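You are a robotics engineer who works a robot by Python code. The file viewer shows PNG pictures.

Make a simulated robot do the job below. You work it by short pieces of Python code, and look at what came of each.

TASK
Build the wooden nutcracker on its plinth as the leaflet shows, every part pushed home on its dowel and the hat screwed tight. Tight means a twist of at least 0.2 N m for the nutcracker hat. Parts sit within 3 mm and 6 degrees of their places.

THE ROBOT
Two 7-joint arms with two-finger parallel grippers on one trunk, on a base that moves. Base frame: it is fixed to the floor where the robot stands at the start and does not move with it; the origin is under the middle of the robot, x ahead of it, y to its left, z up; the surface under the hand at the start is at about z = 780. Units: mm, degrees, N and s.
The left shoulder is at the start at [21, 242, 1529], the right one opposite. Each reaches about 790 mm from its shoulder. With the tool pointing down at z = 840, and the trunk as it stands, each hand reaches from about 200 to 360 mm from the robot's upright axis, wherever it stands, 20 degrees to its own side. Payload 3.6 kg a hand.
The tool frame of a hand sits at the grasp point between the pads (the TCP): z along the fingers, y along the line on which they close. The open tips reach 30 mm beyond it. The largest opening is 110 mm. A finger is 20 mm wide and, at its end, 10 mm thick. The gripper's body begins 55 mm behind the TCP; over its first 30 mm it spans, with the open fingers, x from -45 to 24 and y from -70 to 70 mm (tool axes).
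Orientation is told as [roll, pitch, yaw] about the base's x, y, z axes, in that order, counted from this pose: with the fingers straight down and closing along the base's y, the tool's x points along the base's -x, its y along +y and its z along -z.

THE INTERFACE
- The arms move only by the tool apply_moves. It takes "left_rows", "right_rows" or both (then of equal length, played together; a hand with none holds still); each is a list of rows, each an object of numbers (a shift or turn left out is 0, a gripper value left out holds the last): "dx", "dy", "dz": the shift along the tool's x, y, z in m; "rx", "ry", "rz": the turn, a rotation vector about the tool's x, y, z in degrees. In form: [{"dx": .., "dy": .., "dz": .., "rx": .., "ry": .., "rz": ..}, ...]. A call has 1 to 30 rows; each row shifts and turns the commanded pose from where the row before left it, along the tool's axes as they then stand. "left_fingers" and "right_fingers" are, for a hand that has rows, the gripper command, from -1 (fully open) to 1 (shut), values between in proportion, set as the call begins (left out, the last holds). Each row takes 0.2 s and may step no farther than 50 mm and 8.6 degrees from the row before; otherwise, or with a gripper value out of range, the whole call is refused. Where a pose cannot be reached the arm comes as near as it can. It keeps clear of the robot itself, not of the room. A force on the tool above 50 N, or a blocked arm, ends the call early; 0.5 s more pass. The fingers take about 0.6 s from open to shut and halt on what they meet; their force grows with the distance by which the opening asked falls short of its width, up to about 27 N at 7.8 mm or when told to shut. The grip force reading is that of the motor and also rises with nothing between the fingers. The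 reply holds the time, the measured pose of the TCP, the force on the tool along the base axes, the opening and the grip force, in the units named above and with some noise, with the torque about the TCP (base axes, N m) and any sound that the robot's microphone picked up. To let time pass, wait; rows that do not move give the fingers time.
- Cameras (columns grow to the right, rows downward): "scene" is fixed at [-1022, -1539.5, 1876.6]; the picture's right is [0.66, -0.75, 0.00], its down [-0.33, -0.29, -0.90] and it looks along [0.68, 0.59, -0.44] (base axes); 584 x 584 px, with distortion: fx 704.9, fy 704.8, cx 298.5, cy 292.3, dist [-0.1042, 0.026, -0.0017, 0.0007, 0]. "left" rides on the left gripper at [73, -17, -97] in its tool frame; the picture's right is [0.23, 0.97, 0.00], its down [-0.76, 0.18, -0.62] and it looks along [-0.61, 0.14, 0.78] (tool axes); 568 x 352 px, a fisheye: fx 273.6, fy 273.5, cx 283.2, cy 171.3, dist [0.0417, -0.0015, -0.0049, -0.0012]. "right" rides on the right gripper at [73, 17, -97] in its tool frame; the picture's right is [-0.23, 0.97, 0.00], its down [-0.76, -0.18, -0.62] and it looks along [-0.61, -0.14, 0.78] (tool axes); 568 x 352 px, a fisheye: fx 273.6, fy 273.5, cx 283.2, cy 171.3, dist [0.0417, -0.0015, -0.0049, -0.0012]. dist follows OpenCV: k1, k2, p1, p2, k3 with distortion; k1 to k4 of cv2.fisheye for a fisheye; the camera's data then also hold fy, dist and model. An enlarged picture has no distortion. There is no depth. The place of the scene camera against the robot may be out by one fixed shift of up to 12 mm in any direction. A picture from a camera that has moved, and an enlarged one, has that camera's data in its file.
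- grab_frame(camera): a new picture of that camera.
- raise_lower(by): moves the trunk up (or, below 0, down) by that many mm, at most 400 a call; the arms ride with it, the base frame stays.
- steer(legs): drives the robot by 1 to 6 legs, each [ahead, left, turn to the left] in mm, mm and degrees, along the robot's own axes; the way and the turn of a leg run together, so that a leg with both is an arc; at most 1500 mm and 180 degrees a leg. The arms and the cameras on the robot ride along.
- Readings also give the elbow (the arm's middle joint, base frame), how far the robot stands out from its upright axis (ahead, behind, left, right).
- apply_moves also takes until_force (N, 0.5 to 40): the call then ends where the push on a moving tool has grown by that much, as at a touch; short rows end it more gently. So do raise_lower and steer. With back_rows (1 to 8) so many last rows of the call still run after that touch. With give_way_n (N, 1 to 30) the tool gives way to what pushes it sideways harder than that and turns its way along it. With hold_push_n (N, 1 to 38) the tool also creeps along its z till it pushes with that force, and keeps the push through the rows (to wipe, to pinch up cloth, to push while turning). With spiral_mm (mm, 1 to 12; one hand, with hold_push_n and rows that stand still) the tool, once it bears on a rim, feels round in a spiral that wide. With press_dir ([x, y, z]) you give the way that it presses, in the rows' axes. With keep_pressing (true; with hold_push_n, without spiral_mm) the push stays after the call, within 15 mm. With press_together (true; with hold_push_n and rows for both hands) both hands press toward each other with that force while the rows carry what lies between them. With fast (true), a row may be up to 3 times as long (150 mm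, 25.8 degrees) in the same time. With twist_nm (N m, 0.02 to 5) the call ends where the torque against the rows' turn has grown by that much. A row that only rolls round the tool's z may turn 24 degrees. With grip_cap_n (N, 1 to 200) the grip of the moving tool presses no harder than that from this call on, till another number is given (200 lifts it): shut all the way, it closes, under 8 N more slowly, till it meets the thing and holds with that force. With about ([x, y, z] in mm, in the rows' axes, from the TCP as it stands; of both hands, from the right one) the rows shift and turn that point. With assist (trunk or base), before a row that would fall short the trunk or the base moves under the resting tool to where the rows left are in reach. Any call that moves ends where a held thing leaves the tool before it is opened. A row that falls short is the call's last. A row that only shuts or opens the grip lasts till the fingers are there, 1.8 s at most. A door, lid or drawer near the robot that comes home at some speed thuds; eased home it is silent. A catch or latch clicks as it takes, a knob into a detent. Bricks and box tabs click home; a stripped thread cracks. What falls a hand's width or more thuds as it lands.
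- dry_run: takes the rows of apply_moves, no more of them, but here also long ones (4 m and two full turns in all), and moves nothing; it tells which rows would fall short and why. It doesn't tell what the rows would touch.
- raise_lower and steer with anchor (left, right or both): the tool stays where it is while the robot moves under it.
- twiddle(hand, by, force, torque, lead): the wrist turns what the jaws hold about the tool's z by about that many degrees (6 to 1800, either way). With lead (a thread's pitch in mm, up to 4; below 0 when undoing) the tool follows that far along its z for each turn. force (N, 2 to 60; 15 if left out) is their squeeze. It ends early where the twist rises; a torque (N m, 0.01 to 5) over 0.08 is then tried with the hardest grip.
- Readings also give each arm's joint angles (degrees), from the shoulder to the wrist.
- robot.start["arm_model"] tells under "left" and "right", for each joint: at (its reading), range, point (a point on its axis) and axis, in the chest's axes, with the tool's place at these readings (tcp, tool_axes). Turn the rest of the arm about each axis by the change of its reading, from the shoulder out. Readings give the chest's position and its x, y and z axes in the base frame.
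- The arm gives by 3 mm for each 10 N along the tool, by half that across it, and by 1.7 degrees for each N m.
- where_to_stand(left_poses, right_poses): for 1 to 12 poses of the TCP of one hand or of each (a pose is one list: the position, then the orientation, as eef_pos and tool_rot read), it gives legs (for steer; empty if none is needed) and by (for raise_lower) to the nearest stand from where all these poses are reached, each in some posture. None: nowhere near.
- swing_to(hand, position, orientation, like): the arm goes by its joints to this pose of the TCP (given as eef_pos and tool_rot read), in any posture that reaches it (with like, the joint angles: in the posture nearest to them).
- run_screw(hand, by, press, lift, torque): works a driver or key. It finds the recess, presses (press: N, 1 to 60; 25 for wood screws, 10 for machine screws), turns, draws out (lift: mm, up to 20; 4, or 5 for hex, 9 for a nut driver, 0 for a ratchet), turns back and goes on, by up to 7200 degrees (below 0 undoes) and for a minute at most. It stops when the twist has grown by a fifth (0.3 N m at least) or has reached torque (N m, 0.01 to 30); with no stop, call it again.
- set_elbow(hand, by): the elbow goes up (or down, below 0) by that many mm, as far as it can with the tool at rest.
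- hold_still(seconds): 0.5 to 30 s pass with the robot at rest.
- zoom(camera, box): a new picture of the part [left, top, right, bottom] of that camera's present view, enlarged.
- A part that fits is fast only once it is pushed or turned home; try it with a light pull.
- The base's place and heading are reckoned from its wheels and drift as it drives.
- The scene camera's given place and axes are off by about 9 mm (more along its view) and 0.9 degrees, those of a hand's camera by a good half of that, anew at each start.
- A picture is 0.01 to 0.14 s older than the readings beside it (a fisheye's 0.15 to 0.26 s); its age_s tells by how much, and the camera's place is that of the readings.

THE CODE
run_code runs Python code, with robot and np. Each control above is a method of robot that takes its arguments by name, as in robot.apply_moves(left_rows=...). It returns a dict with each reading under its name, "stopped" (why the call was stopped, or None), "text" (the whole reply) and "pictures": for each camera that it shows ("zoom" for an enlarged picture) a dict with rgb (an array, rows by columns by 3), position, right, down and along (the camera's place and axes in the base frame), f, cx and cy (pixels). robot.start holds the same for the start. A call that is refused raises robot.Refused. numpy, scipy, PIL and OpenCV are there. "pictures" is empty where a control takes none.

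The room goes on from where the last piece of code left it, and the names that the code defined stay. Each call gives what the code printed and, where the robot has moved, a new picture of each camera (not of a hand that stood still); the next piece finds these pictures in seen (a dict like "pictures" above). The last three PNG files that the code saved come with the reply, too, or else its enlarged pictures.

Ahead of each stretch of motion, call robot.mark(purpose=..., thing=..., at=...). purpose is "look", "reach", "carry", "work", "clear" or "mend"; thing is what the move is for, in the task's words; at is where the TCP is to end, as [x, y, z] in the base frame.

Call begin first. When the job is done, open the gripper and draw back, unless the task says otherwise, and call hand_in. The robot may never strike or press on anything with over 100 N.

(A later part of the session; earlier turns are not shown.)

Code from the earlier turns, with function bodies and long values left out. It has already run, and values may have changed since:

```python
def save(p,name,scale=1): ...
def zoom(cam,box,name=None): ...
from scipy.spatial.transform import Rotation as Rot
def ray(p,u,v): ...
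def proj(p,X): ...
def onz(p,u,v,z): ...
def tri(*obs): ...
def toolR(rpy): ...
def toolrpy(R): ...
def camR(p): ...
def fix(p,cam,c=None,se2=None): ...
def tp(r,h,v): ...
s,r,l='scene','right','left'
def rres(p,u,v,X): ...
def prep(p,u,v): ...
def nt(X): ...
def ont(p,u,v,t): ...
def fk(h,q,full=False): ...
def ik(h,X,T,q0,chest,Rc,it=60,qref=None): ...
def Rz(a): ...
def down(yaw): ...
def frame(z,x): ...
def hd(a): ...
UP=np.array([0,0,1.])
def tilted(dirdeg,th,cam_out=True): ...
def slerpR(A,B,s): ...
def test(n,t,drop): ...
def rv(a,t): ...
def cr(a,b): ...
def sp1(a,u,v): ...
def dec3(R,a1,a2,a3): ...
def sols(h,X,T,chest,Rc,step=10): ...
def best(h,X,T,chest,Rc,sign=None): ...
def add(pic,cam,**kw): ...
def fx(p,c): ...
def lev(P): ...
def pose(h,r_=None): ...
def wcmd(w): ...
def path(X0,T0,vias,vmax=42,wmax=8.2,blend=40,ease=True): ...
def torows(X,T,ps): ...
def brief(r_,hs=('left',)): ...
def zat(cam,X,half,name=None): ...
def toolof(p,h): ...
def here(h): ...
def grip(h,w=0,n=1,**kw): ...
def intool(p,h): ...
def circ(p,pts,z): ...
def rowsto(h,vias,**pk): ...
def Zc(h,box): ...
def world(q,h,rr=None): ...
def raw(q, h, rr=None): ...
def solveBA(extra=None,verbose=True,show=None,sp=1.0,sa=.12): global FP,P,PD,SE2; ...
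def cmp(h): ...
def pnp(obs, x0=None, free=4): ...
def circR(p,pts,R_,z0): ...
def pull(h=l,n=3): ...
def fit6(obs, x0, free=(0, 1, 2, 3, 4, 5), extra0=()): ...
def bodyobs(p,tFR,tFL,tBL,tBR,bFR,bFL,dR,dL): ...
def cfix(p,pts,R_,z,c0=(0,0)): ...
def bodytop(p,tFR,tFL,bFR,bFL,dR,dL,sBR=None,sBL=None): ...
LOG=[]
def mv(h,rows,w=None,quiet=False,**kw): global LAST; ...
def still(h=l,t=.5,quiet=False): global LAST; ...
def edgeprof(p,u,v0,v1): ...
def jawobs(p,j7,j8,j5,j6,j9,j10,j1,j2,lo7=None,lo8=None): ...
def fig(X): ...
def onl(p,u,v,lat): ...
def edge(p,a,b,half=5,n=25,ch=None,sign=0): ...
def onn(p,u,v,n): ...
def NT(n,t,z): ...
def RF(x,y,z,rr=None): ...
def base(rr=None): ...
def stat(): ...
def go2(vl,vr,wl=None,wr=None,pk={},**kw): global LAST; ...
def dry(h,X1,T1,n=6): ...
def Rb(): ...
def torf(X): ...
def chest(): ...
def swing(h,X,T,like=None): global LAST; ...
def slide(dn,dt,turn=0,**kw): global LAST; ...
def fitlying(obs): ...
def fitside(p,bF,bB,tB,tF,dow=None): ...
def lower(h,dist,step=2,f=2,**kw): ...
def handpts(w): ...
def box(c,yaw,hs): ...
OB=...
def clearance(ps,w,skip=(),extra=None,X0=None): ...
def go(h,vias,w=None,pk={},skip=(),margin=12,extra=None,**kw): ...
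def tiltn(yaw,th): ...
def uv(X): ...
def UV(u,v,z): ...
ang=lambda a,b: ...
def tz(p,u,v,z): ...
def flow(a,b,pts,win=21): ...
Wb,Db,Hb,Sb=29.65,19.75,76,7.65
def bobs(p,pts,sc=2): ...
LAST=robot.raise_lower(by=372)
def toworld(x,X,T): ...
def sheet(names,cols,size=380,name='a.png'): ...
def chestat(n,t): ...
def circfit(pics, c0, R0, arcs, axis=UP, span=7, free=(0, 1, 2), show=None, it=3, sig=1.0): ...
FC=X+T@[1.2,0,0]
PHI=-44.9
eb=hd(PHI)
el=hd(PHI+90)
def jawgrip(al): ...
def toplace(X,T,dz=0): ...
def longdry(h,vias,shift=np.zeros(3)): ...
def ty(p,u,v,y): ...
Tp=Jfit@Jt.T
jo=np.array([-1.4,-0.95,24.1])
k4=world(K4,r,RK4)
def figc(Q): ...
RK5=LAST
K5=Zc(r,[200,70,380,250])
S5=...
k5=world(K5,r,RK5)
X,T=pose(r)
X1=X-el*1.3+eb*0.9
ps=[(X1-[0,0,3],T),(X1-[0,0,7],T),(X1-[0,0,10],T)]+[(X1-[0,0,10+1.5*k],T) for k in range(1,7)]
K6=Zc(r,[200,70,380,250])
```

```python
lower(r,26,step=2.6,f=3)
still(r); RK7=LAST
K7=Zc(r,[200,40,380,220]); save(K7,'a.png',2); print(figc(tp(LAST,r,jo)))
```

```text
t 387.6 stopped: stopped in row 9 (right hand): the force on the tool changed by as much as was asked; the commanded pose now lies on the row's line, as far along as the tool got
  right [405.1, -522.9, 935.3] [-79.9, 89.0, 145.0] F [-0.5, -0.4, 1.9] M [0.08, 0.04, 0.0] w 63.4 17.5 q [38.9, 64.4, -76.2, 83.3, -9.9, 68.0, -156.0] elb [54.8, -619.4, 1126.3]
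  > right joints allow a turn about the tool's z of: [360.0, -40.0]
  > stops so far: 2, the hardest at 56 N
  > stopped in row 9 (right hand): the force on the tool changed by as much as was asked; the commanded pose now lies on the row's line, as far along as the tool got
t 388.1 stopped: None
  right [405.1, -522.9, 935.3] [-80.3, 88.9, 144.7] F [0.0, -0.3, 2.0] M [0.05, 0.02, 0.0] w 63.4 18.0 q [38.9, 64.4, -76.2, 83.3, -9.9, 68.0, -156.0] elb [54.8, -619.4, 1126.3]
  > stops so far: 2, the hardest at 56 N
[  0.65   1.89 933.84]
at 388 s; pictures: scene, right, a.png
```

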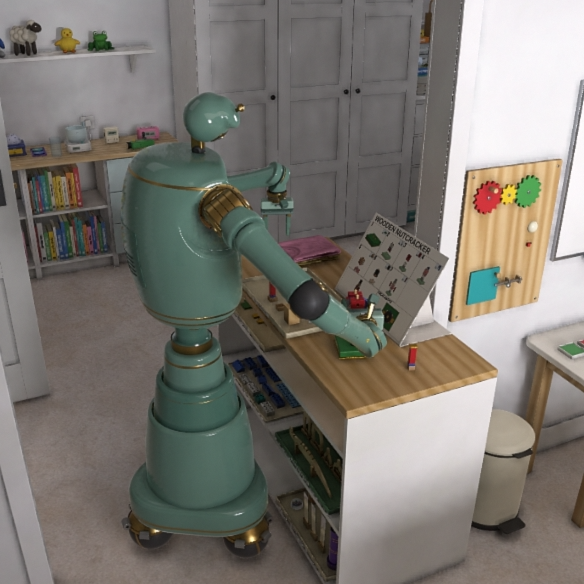

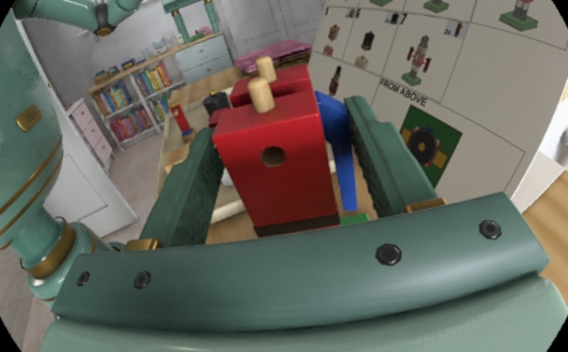

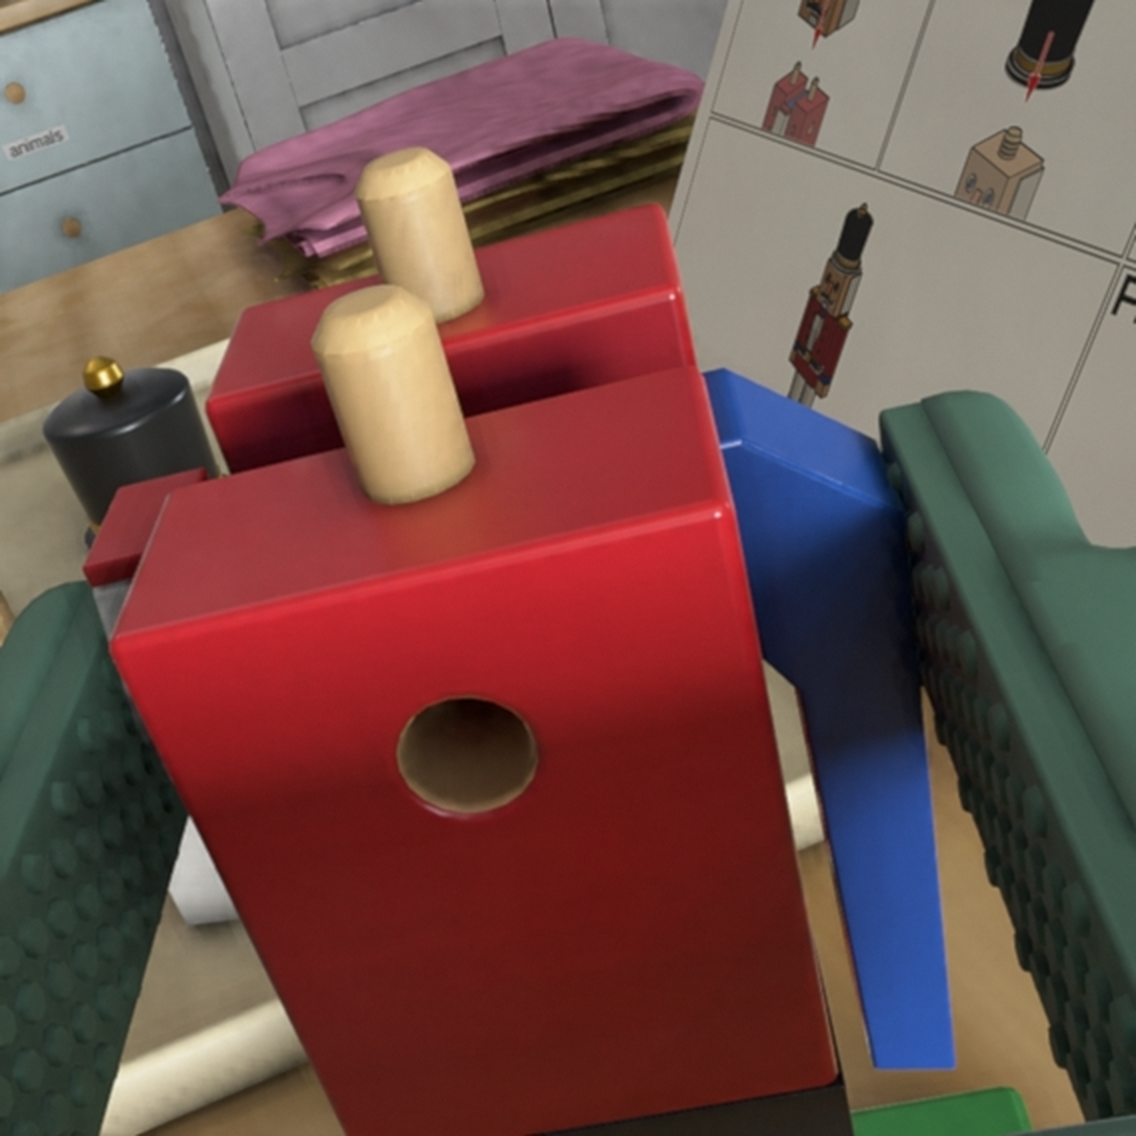

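```python
S7=[((112,640),(0,-Db,-Wb)),((730,511),(0,Db,-Wb)),((170,491),(0,-Db,-8.1)),((699,365),(0,Db,-8.1)),((207,407),(0,-Db,7.9)),((682,291),(0,Db,7.9)),((244,307),(0,-Db,Wb)),((662,203),(0,Db,Wb)),((467,755),(-13.6,0,-30))]
xa=fit6(bobs(K7,S7),[20,0,24,0,0,0])
xa=fit6(bobs(K6,[((200,664),(0,-Db,-Wb)),((773,553),(0,Db,-Wb)),((240,491),(0,-Db,-8.1)),((740,386),(0,Db,-8.1)),((526,759),(-13.6,0,-30))]),[3,0,24,0,0,-.9],free=(0,1,2,3))
print('jaw',[tz(K7,u/2,v/2,17.1).round(1) for u,v in [(737,441),(795,685),(876,1068),(955,1068)]])
```

```text
pose [21.68 -1.41 25.04 -0.23  0.59 -0.59] extra [] res [0.2 0.2 0.1 0.2 0.3 0.2 0.1 0.1 0.1]
pose [ 3.45 -1.61 25.13 -0.33  0.   -0.9 ] extra [] res [0.2 0.2 0.2 0.  0.1]
jaw [array([15.7, 20.2, 17.1]), array([-6.1, 21.7, 17.1]), array([-52.2,  24.1,  17.1]), array([-54. ,  31.6,  17.1])]
at 388 s; pictures: none, as the robot has not moved
```

```python
robot.mark(purpose='work',thing='jaw lever',at=[float(v) for v in pose(r)[0]-[0,0,1]])
lower(r,5,step=1.25,f=6); print(figc(tp(LAST,r,jo)))
X,T=pose(r)
robot.mark(purpose='clear',thing='jaw lever',at=[float(v) for v in X-el*55+[0,0,15]])
grip(r,77,2,grip_cap_n=200)
still(r,quiet=True); RK8=LAST
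K8=Zc(r,[200,40,380,220]); save(K8,'a.png',2)
```

```text
t 389.6 stopped: stopped in row 4 (right hand): the force on the tool changed by as much as was asked; the commanded pose now lies on the row's line, as far along as the tool got
  right [405.4, -522.9, 935.0] [-104.3, 89.0, 120.8] F [-0.5, -0.1, 1.6] M [0.03, 0.02, 0.03] w 63.4 18.5 q [38.7, 64.1, -76.0, 82.9, -10.0, 68.6, -156.3] elb [55.1, -622.1, 1126.8]
  > right joints allow a turn about the tool's z of: [360.0, -40.0]
  > stops so far: 2, the hardest at 56 N
  > stopped in row 4 (right hand): the force on the tool changed by as much as was asked; the commanded pose now lies on the row's line, as far along as the tool got
[  0.83   2.11 933.72]
t 390.3 stopped: None
  right [405.2, -522.5, 935.1] [-74.5, 88.9, 150.4] F [1.0, 0.6, 0.0] M [0.0, 0.01, -0.05] w 77.5 0.1 q [38.8, 64.4, -76.1, 83.4, -10.0, 67.8, -155.8] elb [55.8, -617.3, 1127.4]
  > right joints allow a turn about the tool's z of: [360.0, -40.0]
  > stops so far: 2, the hardest at 56 N
at 391 s; pictures: scene, right, a.png
```

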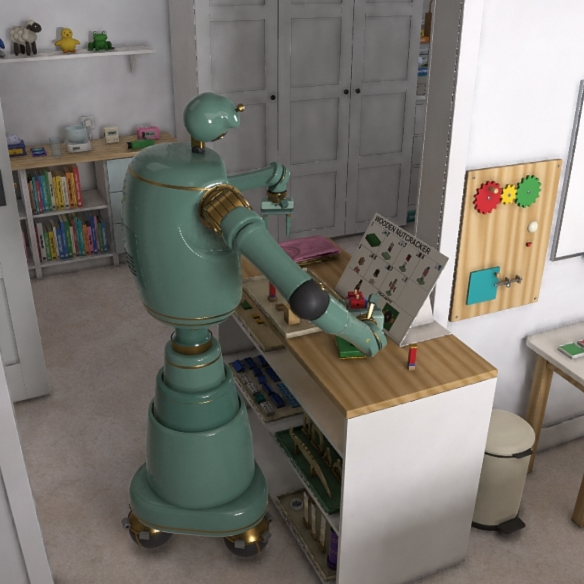

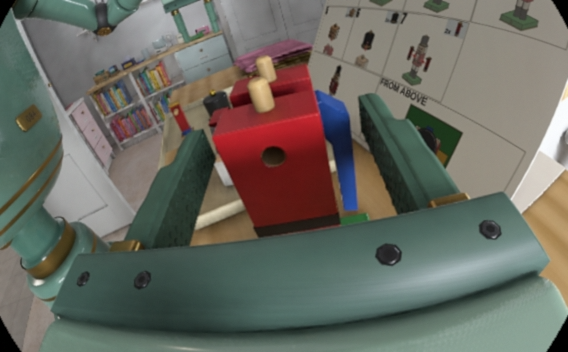

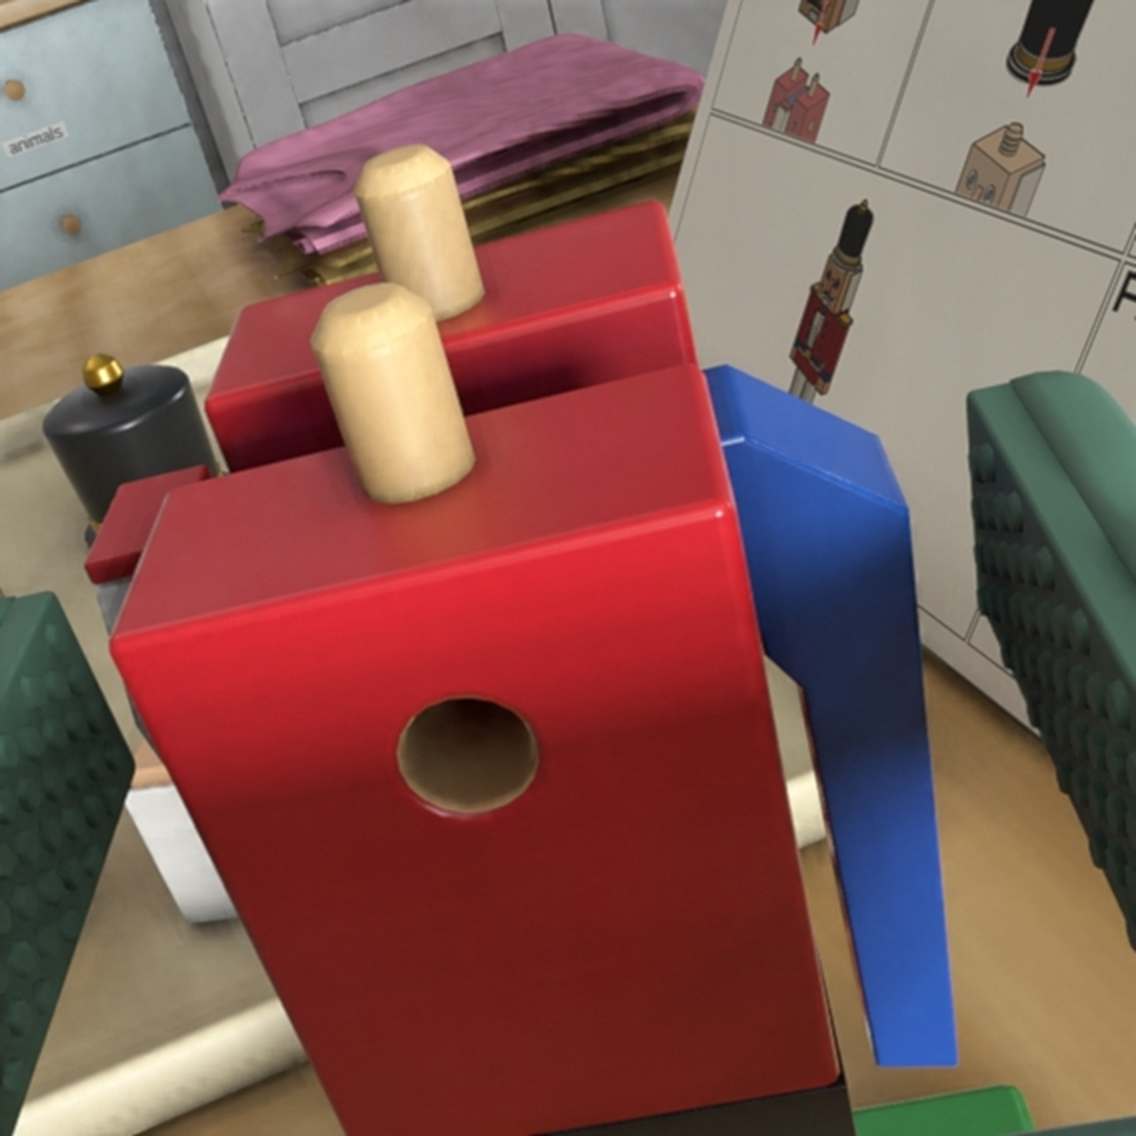

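```python
c_,Rc_=chest(); b0=base()
def side(sgn,th):   # tool pointing toward the figure from its sgn*el side, th from the vertical, camera on top
    z=-sgn*el*np.sin(np.radians(th))-UP*np.cos(np.radians(th)); return frame(z,UP)
def sided(dirv,th): return frame(dirv*np.sin(np.radians(th))-UP*np.cos(np.radians(th)),UP)
d1=hd(66-2.7+180)
LP={'headpick':(NT(572,-87,825),down(-52.4)),'headplace':(FC+UP*1000,down(135.1)),'hatpick':(NT(579,132,835),down(-30)),'hatplace':(FC+UP*1062,down(-60)),
    'arm1pick':(NT(503,92,846)-sided(d1,75)[:,2]*22,sided(d1,75)),'arm1ins':(FC+el*38+UP*943-side(1,75)[:,2]*22,side(1,75))}
RP={'hold':(FC-el*40+UP*935,side(-1,90)),'arm2pick':(NT(683,-458,845)-side(-1,80)[:,2]*22,side(-1,80)),'arm2ins':(FC-el*38+UP*943-side(-1,80)[:,2]*22,side(-1,80))}
for n_,t_ in ((170,-170),(170,-220),(170,-270)):
    sh=NT(n_-b0[0],t_-b0[1],0); print('=====',n_,t_)
    for k,(X_,T_) in LP.items():
        for sg in (-1,1):
            b=best(l,X_-sh,T_,c_,Rc_,sg); print(k,sg,None if b is None else (round(b[0]),b[1].round().astype(int).tolist(),nt(b[2]+sh).round().astype(int).tolist()))
    for k,(X_,T_) in RP.items():
        b=best(r,X_-sh,T_,c_,Rc_,1); print(k,None if b is None else (round(b[0]),b[1].round().astype(int).tolist(),nt(b[2]+sh).round().astype(int).tolist()))
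```

```text
===== 170 -170
headpick -1 (48, [53, 26, -80, 96, 83, -101, 73], [455, 174, 1063])
headpick 1 (26, [83, 20, -121, 96, -126, 67, -141], [526, 147, 1179])
headplace -1 (15, [86, -8, -91, 74, 115, -106, -83], [531, -9, 1208])
headplace 1 (15, [86, -8, -91, 74, -132, 106, 30], [531, -9, 1208])
hatpick -1 (42, [17, 37, -23, 102, 80, -120, 62], [315, 249, 1013])
hatpick 1 (23, [78, 57, -112, 102, -128, 67, -149], [421, 311, 1189])
hatplace -1 (16, [94, -7, -90, 76, 124, -110, 84], [535, -7, 1252])
hatplace 1 (12, [112, -11, -111, 76, -92, 85, -159], [521, -22, 1333])
arm1pick -1 (18, [2, 25, 13, 77, 146, -132, 124], [247, 209, 976])
arm1pick 1 (28, [1, 43, -11, 77, -93, 105, -144], [251, 279, 1023])
arm1ins -1 (31, [41, 8, -41, 67, 130, -91, 122], [432, 90, 1017])
arm1ins 1 (42, [65, 19, -90, 67, -45, 63, -121], [498, 137, 1106])
hold (48, [8, 40, -28, 96, -57, 54, -119], [246, -604, 1012])
arm2pick (24, [37, 28, -20, 31, -90, 100, -148], [382, -557, 1034])
arm2ins (39, [32, 62, -65, 105, -21, 34, -130], [295, -678, 1111])
===== 170 -220
headpick -1 (44, [36, 28, -58, 100, 79, -114, 66], [396, 143, 1020])
headpick 1 (25, [16, 6, -24, 100, 139, 137, 127], [318, 40, 957])
headplace -1 (25, [87, 2, -93, 86, 115, -104, -82], [541, -7, 1213])
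headplace 1 (25, [87, 2, -93, 86, -130, 104, 33], [541, -7, 1213])
hatpick -1 (44, [14, 42, -18, 100, 81, -115, 54], [303, 220, 1026])
hatpick 1 (24, [12, 13, 11, 100, 138, 140, 114], [300, 93, 960])
hatplace -1 (25, [96, 2, -91, 87, 125, -108, 85], [544, -6, 1258])
hatplace 1 (16, [115, -2, -114, 87, -90, 80, -156], [527, -27, 1351])
arm1pick -1 (15, [61, 63, -119, 68, -149, -90, 56], [368, 283, 1152])
arm1pick 1 (19, [6, 51, -20, 68, -85, 108, -153], [269, 255, 1052])
arm1ins -1 (33, [36, 10, -31, 71, 130, -103, 128], [412, 55, 1003])
arm1ins 1 (49, [60, 26, -80, 71, -56, 70, -119], [476, 124, 1090])
hold (46, [16, 42, -44, 98, -44, 40, -123], [275, -657, 1019])
arm2pick (35, [30, 26, -18, 46, -88, 90, -137], [356, -597, 1011])
arm2ins (36, [35, 57, -69, 108, -21, 24, -126], [314, -711, 1094])
===== 170 -270
headpick -1 (42, [27, 31, -44, 102, 77, -119, 58], [359, 109, 1006])
headpick 1 (25, [12, 4, -12, 102, 133, 139, 114], [299, -14, 952])
headplace -1 (34, [82, 11, -86, 95, 114, -113, -79], [536, -7, 1186])
headplace 1 (34, [89, 11, -95, 95, -128, 102, 34], [542, -7, 1220])
hatpick -1 (49, [13, 46, -14, 95, 82, -111, 45], [295, 188, 1040])
hatpick 1 (25, [15, 11, 21, 95, 133, 139, 102], [313, 37, 962])
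hatplace -1 (34, [97, 11, -93, 96, 125, -105, 84], [544, -6, 1266])
hatplace 1 (17, [118, 6, -117, 96, -89, 76, -155], [526, -33, 1366])
arm1pick -1 (21, [57, 62, -116, 55, -143, -104, 62], [365, 230, 1141])
arm1pick 1 (7, [11, 52, -23, 55, -90, 120, -165], [288, 209, 1061])
arm1ins -1 (32, [32, 10, -20, 74, 132, -117, 134], [397, 13, 994])
arm1ins 1 (52, [53, 31, -69, 74, -67, 79, -120], [452, 101, 1076])
hold (45, [18, 37, -49, 99, -46, 33, -118], [289, -683, 1005])
arm2pick (43, [27, 23, -18, 54, -88, 81, -129], [344, -631, 997])
arm2ins (35, [38, 50, -73, 109, -24, 15, -120], [334, -738, 1076])
at 391 s; pictures: none, as the robot has not moved
```

```python
Xr,Tr=pose(r); Xl,Tl=pose(l)
Th_=side(-1,90)
robot.mark(purpose='reach',thing='head',at=[float(v) for v in NT(572,-87,825)])
go2([(NT(572,101,950),down(-52.4))],[(Xr-el*35+[0,0,4],Th_)])
d=Rb().T@(NT(0,-220-base()[1],0)); 
LAST=robot.steer(legs=[[float(d[0]),float(d[1]),0]],anchor='right'); LOG.append(LAST['text']); print(LAST['stopped']); stat()
still(r,quiet=True); RL1=LAST
L1=Zc(r,[210,50,370,210]); save(L1,'a.png',2)
L2=Zc(l,[190,0,390,200]); save(L2,'b.png',2)
```

```text
t 394.1 stopped: None
  left [563.4, -139.6, 950.9] [-0.2, 0.0, -52.4] F [0.1, 0.2, -0.8] M [-0.02, -0.02, 0.01] w 63.9 0.2 q [47.0, 31.0, -54.0, 114.4, 109.4, -141.4, 92.2] elb [537.1, 135.8, 1060.3]
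  right [379.7, -547.3, 939.7] [-56.2, 89.7, 169.0] F [0.8, 1.0, 0.1] M [-0.02, 0.01, 0.02] w 77.5 0.1 q [37.5, 67.3, -75.4, 81.3, -12.3, 74.5, -158.5] elb [43.7, -624.2, 1135.7]
  > left joints allow a turn about the tool's z of: [270.0, -80.0]
  > right joints allow a turn about the tool's z of: [360.0, -20.0]
  > stops so far: 2, the hardest at 56 N
None
base [ 172.31 -217.63   -1.8 ] chest [ 204.45 -218.75 1258.3 ] bow 5.2 travel [-372.0, 391.0] out [458.0, 288.0, 456.0, 547.0]
left tcp [571.72 -85.78 950.2 ] elbow [ 438.5   157.14 1057.9 ] [47.1, 31.0, -54.1, 114.4, 109.5, -141.4, 92.3]
right tcp [ 570.34 -343.3   939.2 ] elbow [ 321.16 -697.25 1080.9 ] [35.3, 53.2, -73.8, 99.7, -1.0, 37.5, -154.2]
at 399 s; pictures: scene, right, left, a.png, b.png
```

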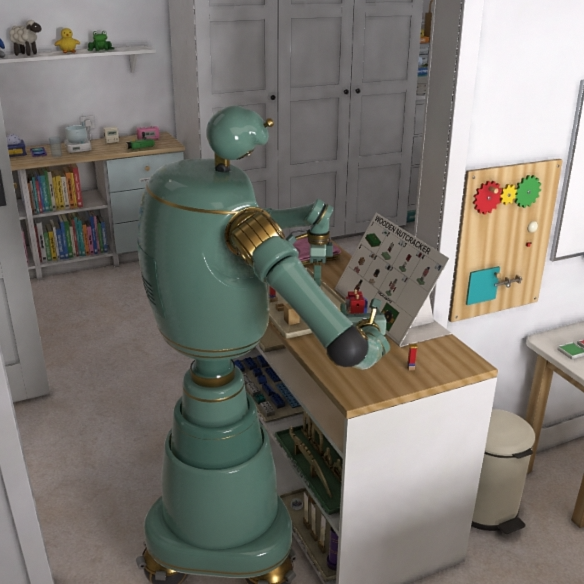

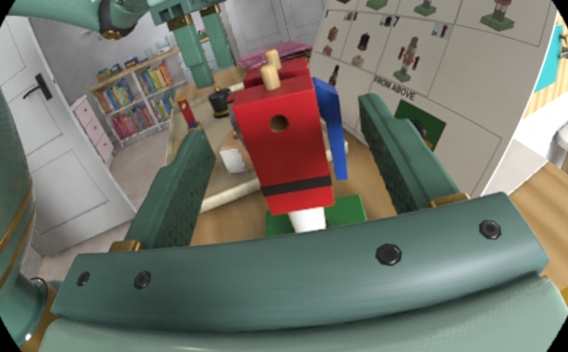

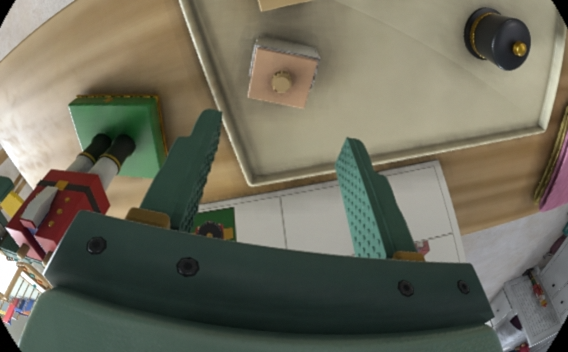

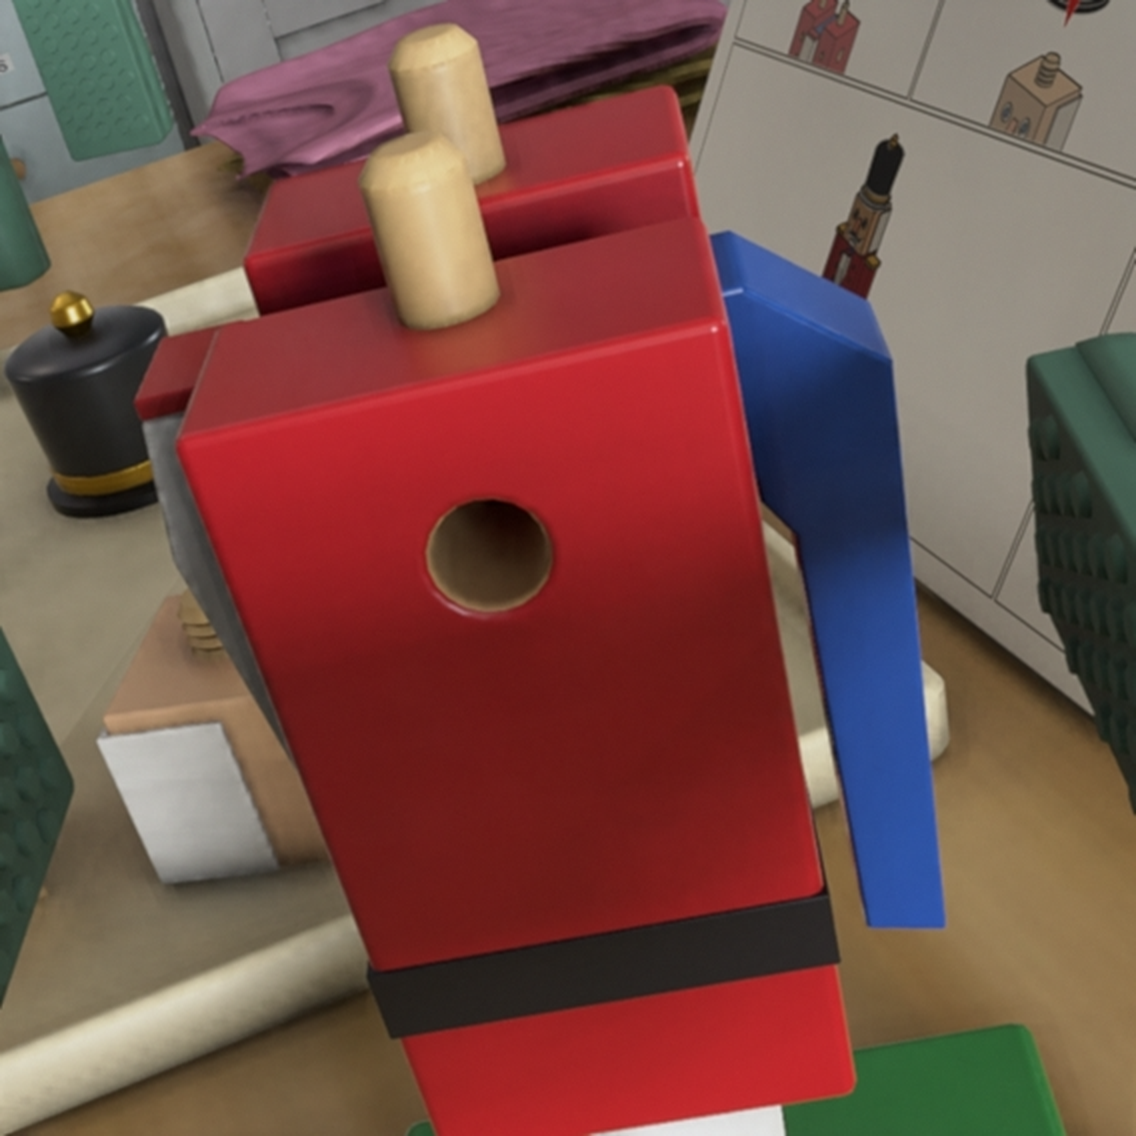

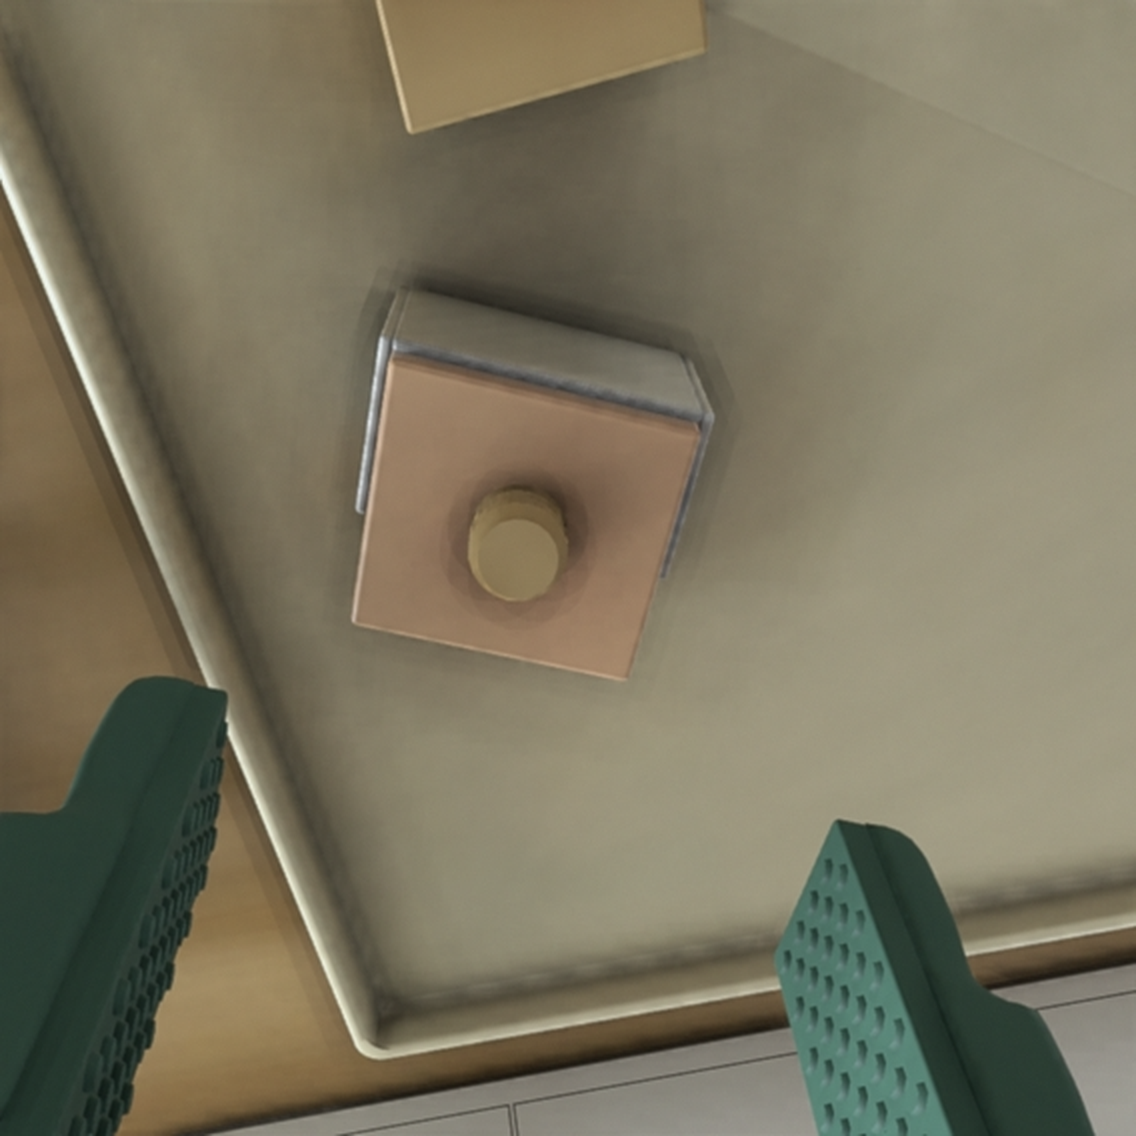

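```python
Xr,Tr=pose(r); Xl,Tl=pose(l)
SL=[((177,441),(0,-Db,-Wb)),((725,326),(0,Db,-Wb)),((216,329),(0,-Db,-8.1)),((699,215),(0,Db,-8.1)),((245,263),(0,-Db,7.9)),((688,160),(0,Db,7.9)),((270,184),(0,-Db,Wb)),((672,84),(0,Db,Wb)),((489,555),(-13.6,0,-30)),((856,1091),(-76,Db,-Wb))]
xr1=fit6(bobs(L1,SL),[18,0,55,0,0,0]); BT=Xr+Tr@xr1[:3]; print('body top',figc(BT))
l2=world(L2,l,RL1)
for z in (824,826,828):
    c=np.array([nt(onz(l2,u/2,v/2,z)) for u,v in [(391,352),(701,426),(628,681),(351,624)]]); d_=c[2]+c[3]-c[0]-c[1]; e_=c[1]+c[2]-c[0]-c[3]
    print(z,c.mean(0),[round(np.linalg.norm(c[i]-c[(i+1)%4]),1) for i in range(4)],np.degrees(np.arctan2(d_[1],d_[0]))-24,np.degrees(np.arctan2(e_[1],e_[0]))-24-90,nt(onz(l2,519/2,558/2,z+13)))
L3=Zc(l,[0,80,180,270]); save(L3,'a.png',1.6)
L4=Zc(l,[450,0,545,80]); save(L4,'b.png',1.6)
```

```text
pose [17.31 -0.56 58.89 -0.34  0.04 -0.19] extra [] res [0.2 0.3 0.2 0.2 0.2 0.4 0.2 0.2 0.2 0.2]
body top [  0.31   3.4  956.8 ]
824 [571.92 -86.67 824.  ] [np.float64(49.8), np.float64(44.6), np.float64(50.0), np.float64(44.8)] -51.35908496228312 -51.4828917551962 [571.98 -86.56 837.  ]
826 [571.25 -86.49 826.  ] [np.float64(49.3), np.float64(44.2), np.float64(49.6), np.float64(44.4)] -51.35908496228323 -51.48289175519617 [571.26 -86.37 839.  ]
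828 [570.58 -86.31 828.  ] [np.float64(48.8), np.float64(43.8), np.float64(49.1), np.float64(44.0)] -51.35908496228321 -51.48289175519621 [570.55 -86.18 841.  ]
at 399 s; pictures: a.png, b.png
```

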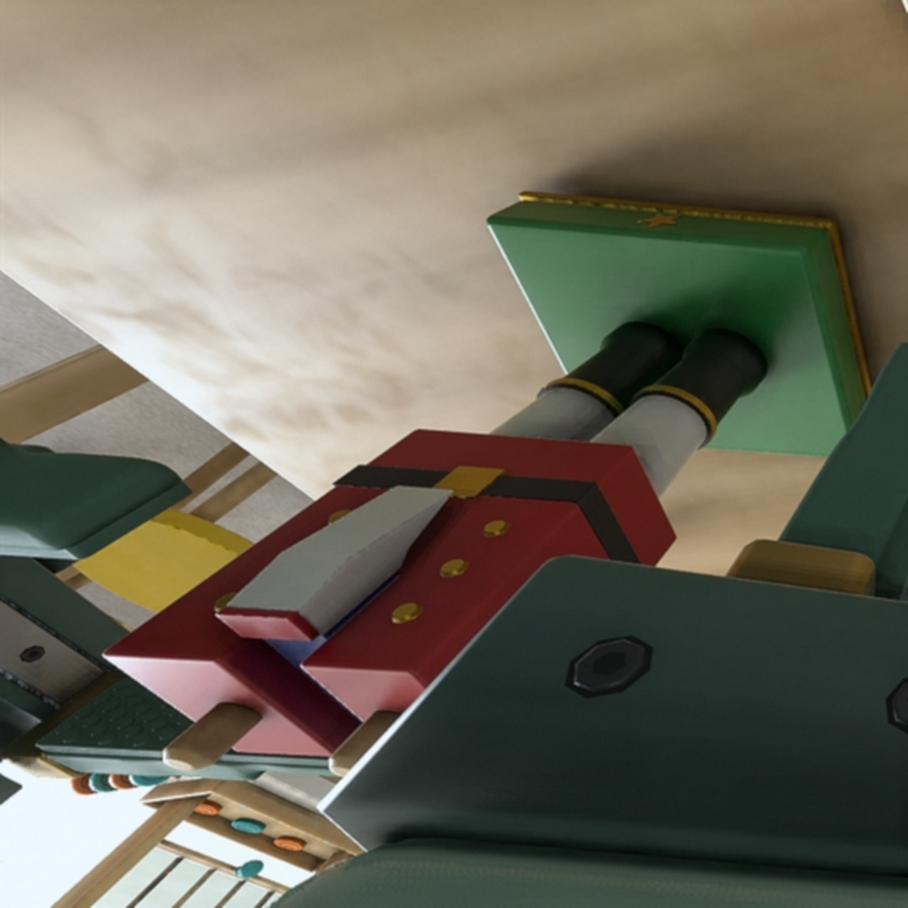

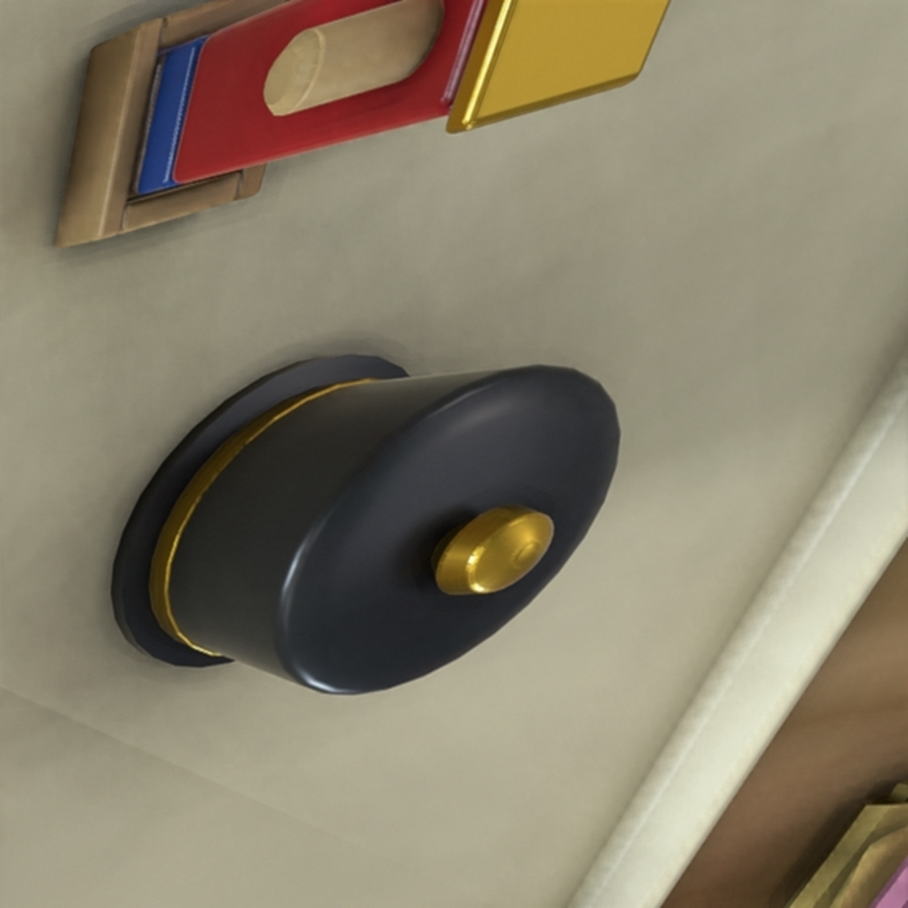

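```python
Xg=NT(571,-86.4,822); Tg=down(-51.4)
Xr,Tr=pose(r); Xr1=Xr+Tr@[0,-0.5,18.7]
robot.mark(purpose='reach',thing='head',at=[float(v) for v in Xg])
go2([(Xg+[0,0,60],Tg,10),(Xg,Tg)],[(Xr1,Tr)],wl=68,wr=52,pk=dict(vmax=26))
still(l,quiet=True); RL5=LAST
L5=Zc(l,[190,40,390,240]); save(L5,'a.png',1.6)
L6=Zc(r,[200,50,380,230]); save(L6,'b.png',1.6)
```

```text
t 400.7 stopped: None
  left [486.3, -310.7, 823.6] [0.2, -0.1, -51.5] F [-0.2, -0.5, 0.4] M [-0.03, 0.03, -0.01] w 68.0 0.1 q [29.0, 23.8, -47.6, 100.2, 75.4, -122.1, 64.7] elb [392.5, -38.4, 996.1]
  right [394.1, -532.4, 939.3] [-159.1, 89.6, 66.1] F [-0.8, -0.3, 1.0] M [-0.01, 0.0, -0.03] w 52.3 0.1 q [36.1, 50.5, -73.8, 99.1, -1.0, 34.8, -153.0] elb [23.5, -762.7, 1075.8]
  > left joints allow a turn about the tool's z of: [240.0, -130.0]
  > right joints allow a turn about the tool's z of: [360.0, -60.0]
  > stops so far: 2, the hardest at 56 N
at 401 s; pictures: scene, right, left, a.png, b.png
```

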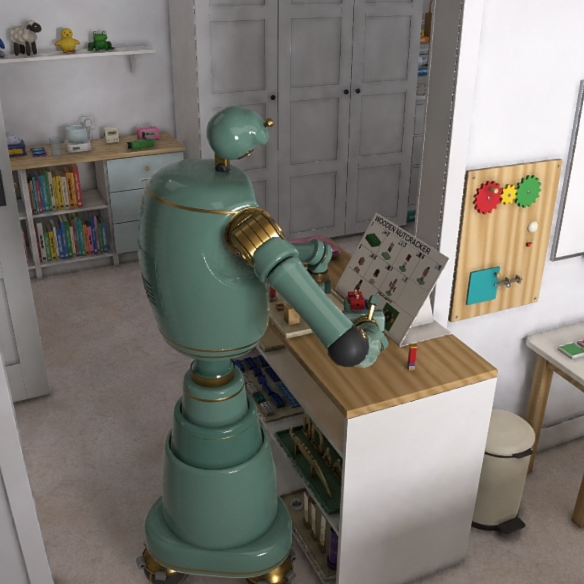

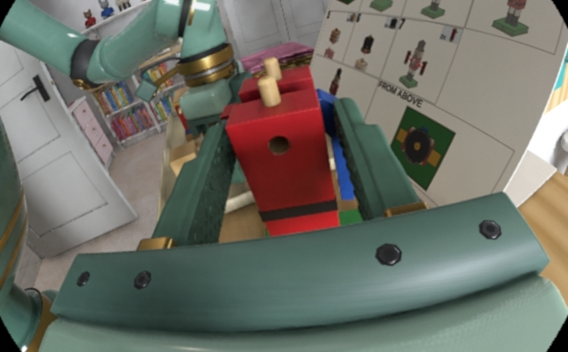

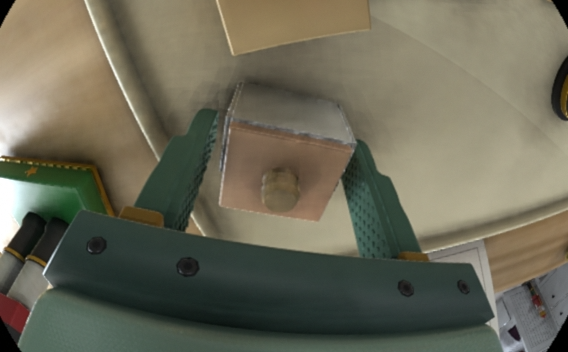

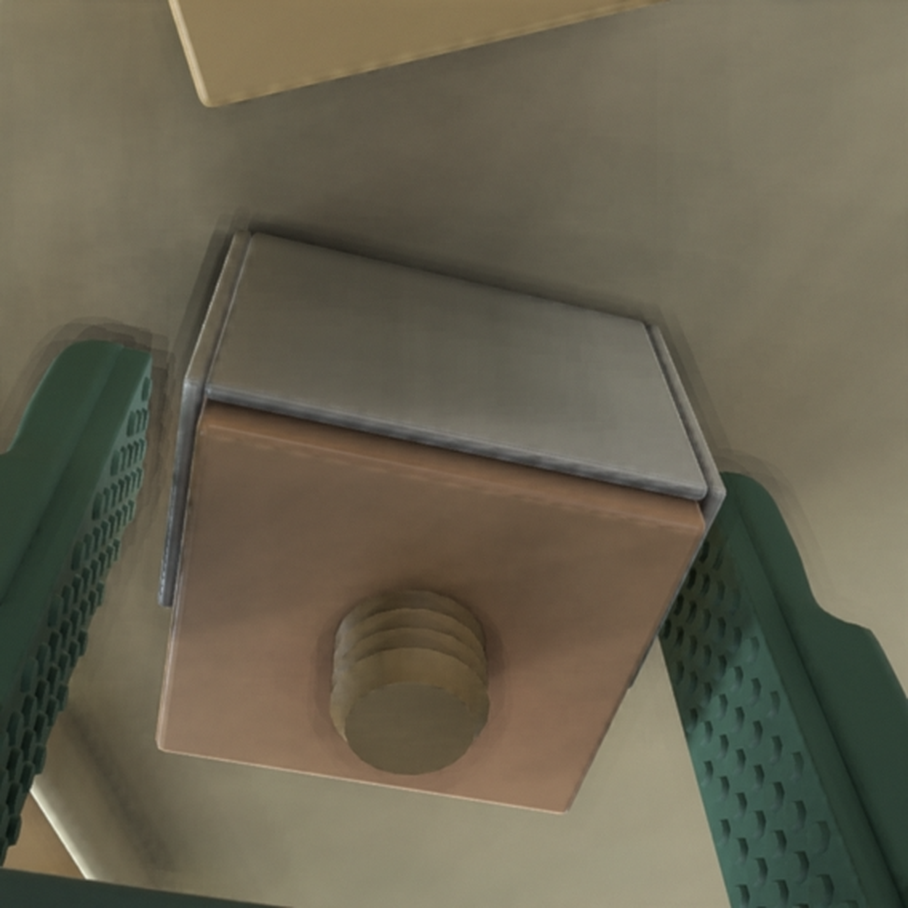

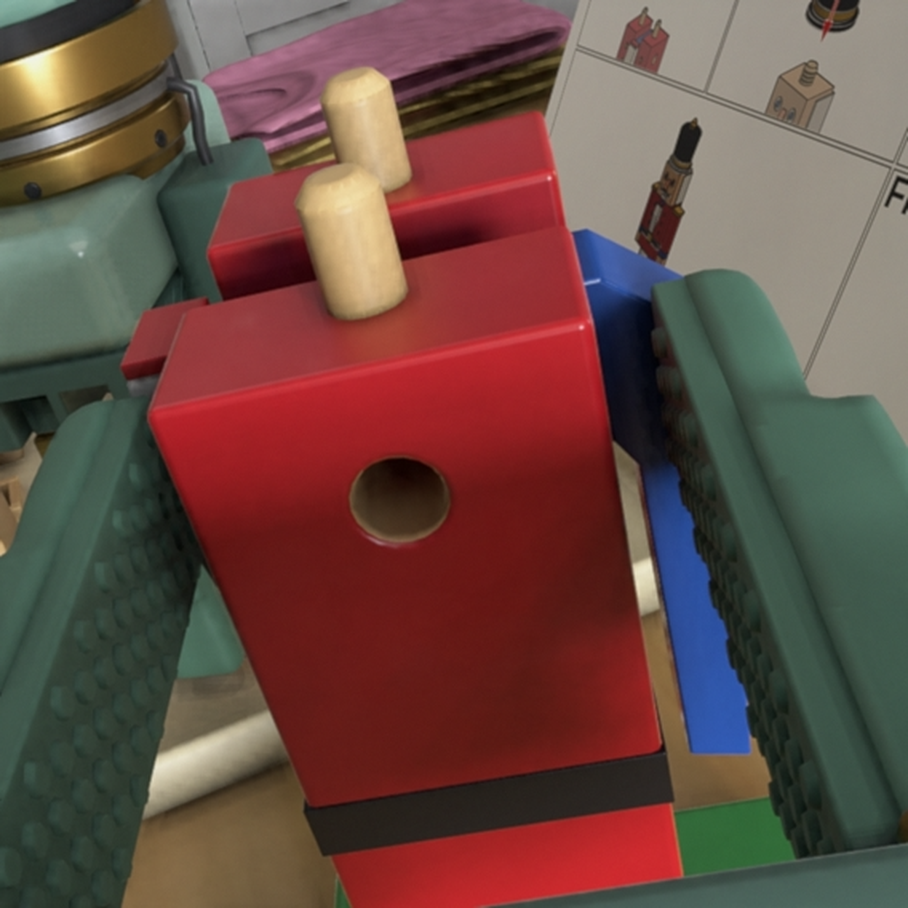

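```python
S6=[((149,414),(0,-Db,-Wb)),((592,322),(0,Db,-Wb)),((184,312),(0,-Db,-8.1)),((567,223),(0,Db,-8.1)),((208,254),(0,-Db,7.9)),((556,173),(0,Db,7.9)),((231,185),(0,-Db,Wb)),((543,111),(0,Db,Wb)),((400,499),(-13.6,0,-30))]
xr2=fit6(bobs(L6,S6,1.6),[18,0,40,0,0,0]); print('pad centre offset y', (xr2[:3]+Rot.from_rotvec(np.radians(xr2[3:6])).as_matrix()@[-17,0,-20]))
HW,HD,HH=24.6,22,44
xh=fit6(bobs(L5,[((200,426),(HD,-HW,0)),((703,527),(HD,HW,0)),((568,813),(-HD,HW,0)),((157,748),(-HD,-HW,0)),((412,728),(0,0,-13))],1.6),[0,0,-4,0,0,0],free=(0,1,2,5))
```

```text
pose [17.29 -0.09 38.86 -0.4  -0.18 -0.16] extra [] res [0.1 0.2 0.1 0.3 0.2 0.2 0.1 0.2 0.2]
pad centre offset y [ 0.35 -0.18 18.81]
pose [-2.   -0.57 -1.25  0.    0.   -0.06] extra [] res [0.4 0.4 0.3 0.5 0.5]
at 401 s; pictures: none, as the robot has not moved
```

```python
LAST=robot.apply_moves(left_rows=[{}],right_rows=[{}],left_fingers=1,right_fingers=1,grip_cap_n=200); LOG.append(LAST['text']); brief(LAST,(l,r))
Xl,Tl=pose(l)
HEADP=np.array([[x_,y_,43] for x_ in (-28,0,24) for y_ in (-26,0,26)],float)
del OB['head']
Xr,Tr=pose(r)
OB['rhand']=(Xr+Tr@[0,0,-80],Tr,np.array([45,72,110.])); OB['rcam']=(Xr+Tr@[70,10,-100],Tr,np.array([30,35,30.]))
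FC=Xr+Tr@xr2[:3]; ZB=FC[2]; FC[2]=0; print(nt(FC),ZB)
OB['figure']=box(FC+[0,0,886],PHI,[33,31,83])
Xh=FC+UP*(969+62+43); Th=down(135.1)
vias=[(Xl+[0,0,110],down(-65),50),(NT(575,-125,1050),down(-135),50),(NT(585,-230,1080),down(-195),30),(Xh,Th)]
ps=path(Xl,Tl,vias); print(len(ps),{k:round(v) for k,v in clearance(ps,52,(),HEADP,(Xl,Tl)).items()})
print(robot.dry_run(left_rows=torows(Xl,Tl,ps))['text'])
```

```text
t 402.2 stopped: None
  left [486.7, -310.5, 823.2] [0.2, 0.0, -51.5] F [0.2, 0.4, -1.0] M [-0.02, 0.01, 0.0] w 53.4 27.1 q [29.0, 23.8, -47.6, 100.1, 75.4, -121.9, 64.6] elb [392.5, -38.4, 996.1]
  right [394.0, -532.2, 938.8] [-132.1, 89.7, 92.9] F [0.3, 0.5, 0.5] M [0.01, 0.0, -0.01] w 39.8 27.2 q [36.0, 50.5, -73.8, 99.4, -0.9, 34.4, -152.8] elb [23.5, -762.7, 1075.8]
  > left joints allow a turn about the tool's z of: [240.0, -130.0]
  > right joints allow a turn about the tool's z of: [360.0, -60.0]
  > stops so far: 2, the hardest at 56 N
[ 590.29 -289.7     0.  ] 956.2239613805207
24 {'top': 5, 'front': 25, 'tray': -6, 'arm1': 94, 'block': 23, 'hat': 115, 'figure': 61, 'plinth': 93, 'leaflet': 122, 'arm2': 216, 'rhand': 47, 'rcam': 73}
every row is in reach
at 402 s; pictures: scene, right, left
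```

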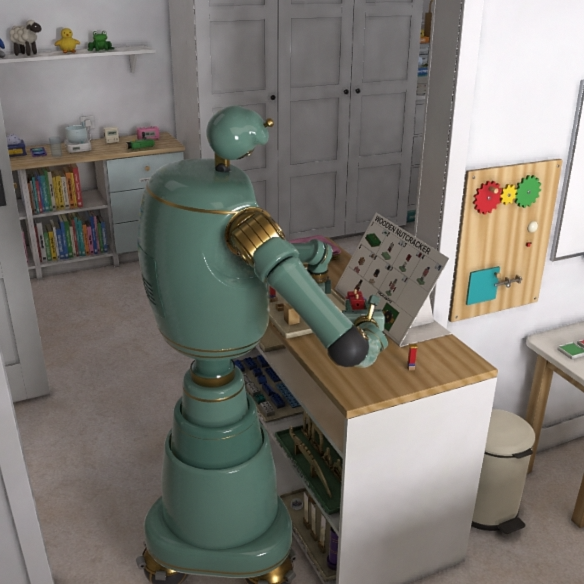

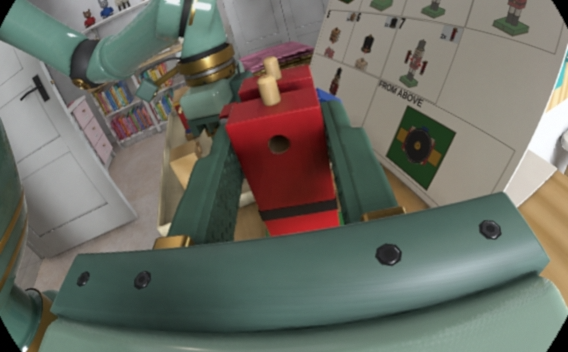

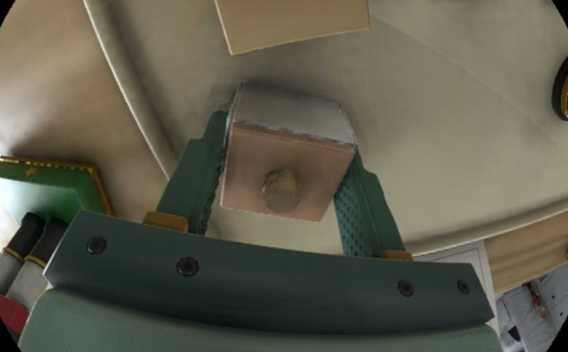

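```python
robot.mark(purpose='carry',thing='head',at=[float(v) for v in FC+UP*(ZB+43)])
go(l,vias,extra=HEADP,skip=('top','tray'))
still((l,r)); RM1=LAST
M1=Zc(l,[190,10,400,230]); save(M1,'a.png',2)
M2=Zc(r,[190,0,340,150]); save(M2,'b.png',2)
```

```text
near {'front': 25, 'block': 23}
t 407.4 stopped: None
  left [421.1, -506.2, 1072.6] [0.1, 0.2, 135.0] F [0.7, 0.7, -0.2] M [-0.01, 0.02, -0.03] w 53.4 27.0 q [79.3, -0.8, -70.1, 87.1, 125.1, -138.7, -63.9] elb [478.7, -235.2, 1180.9]
  > left joints allow a turn about the tool's z of: [120.0, -290.0]
  > stops so far: 2, the hardest at 56 N
t 407.9 stopped: None
  left [421.3, -506.1, 1072.5] [0.2, 0.2, 135.1] F [0.5, 0.6, 0.2] M [0.02, -0.01, 0.0] w 53.4 27.0 q [79.3, -0.7, -70.1, 87.2, 125.1, -138.7, -63.7] elb [478.7, -235.2, 1180.9]
  right [394.0, -532.3, 938.9] [-133.8, 89.8, 91.5] F [-0.1, -0.1, 1.1] M [-0.02, 0.0, 0.01] w 39.8 26.8 q [36.0, 50.5, -73.8, 99.2, -0.9, 34.5, -152.8] elb [20.5, -762.3, 1076.0]
  > stops so far: 2, the hardest at 56 N
at 408 s; pictures: scene, left, a.png, b.png
```

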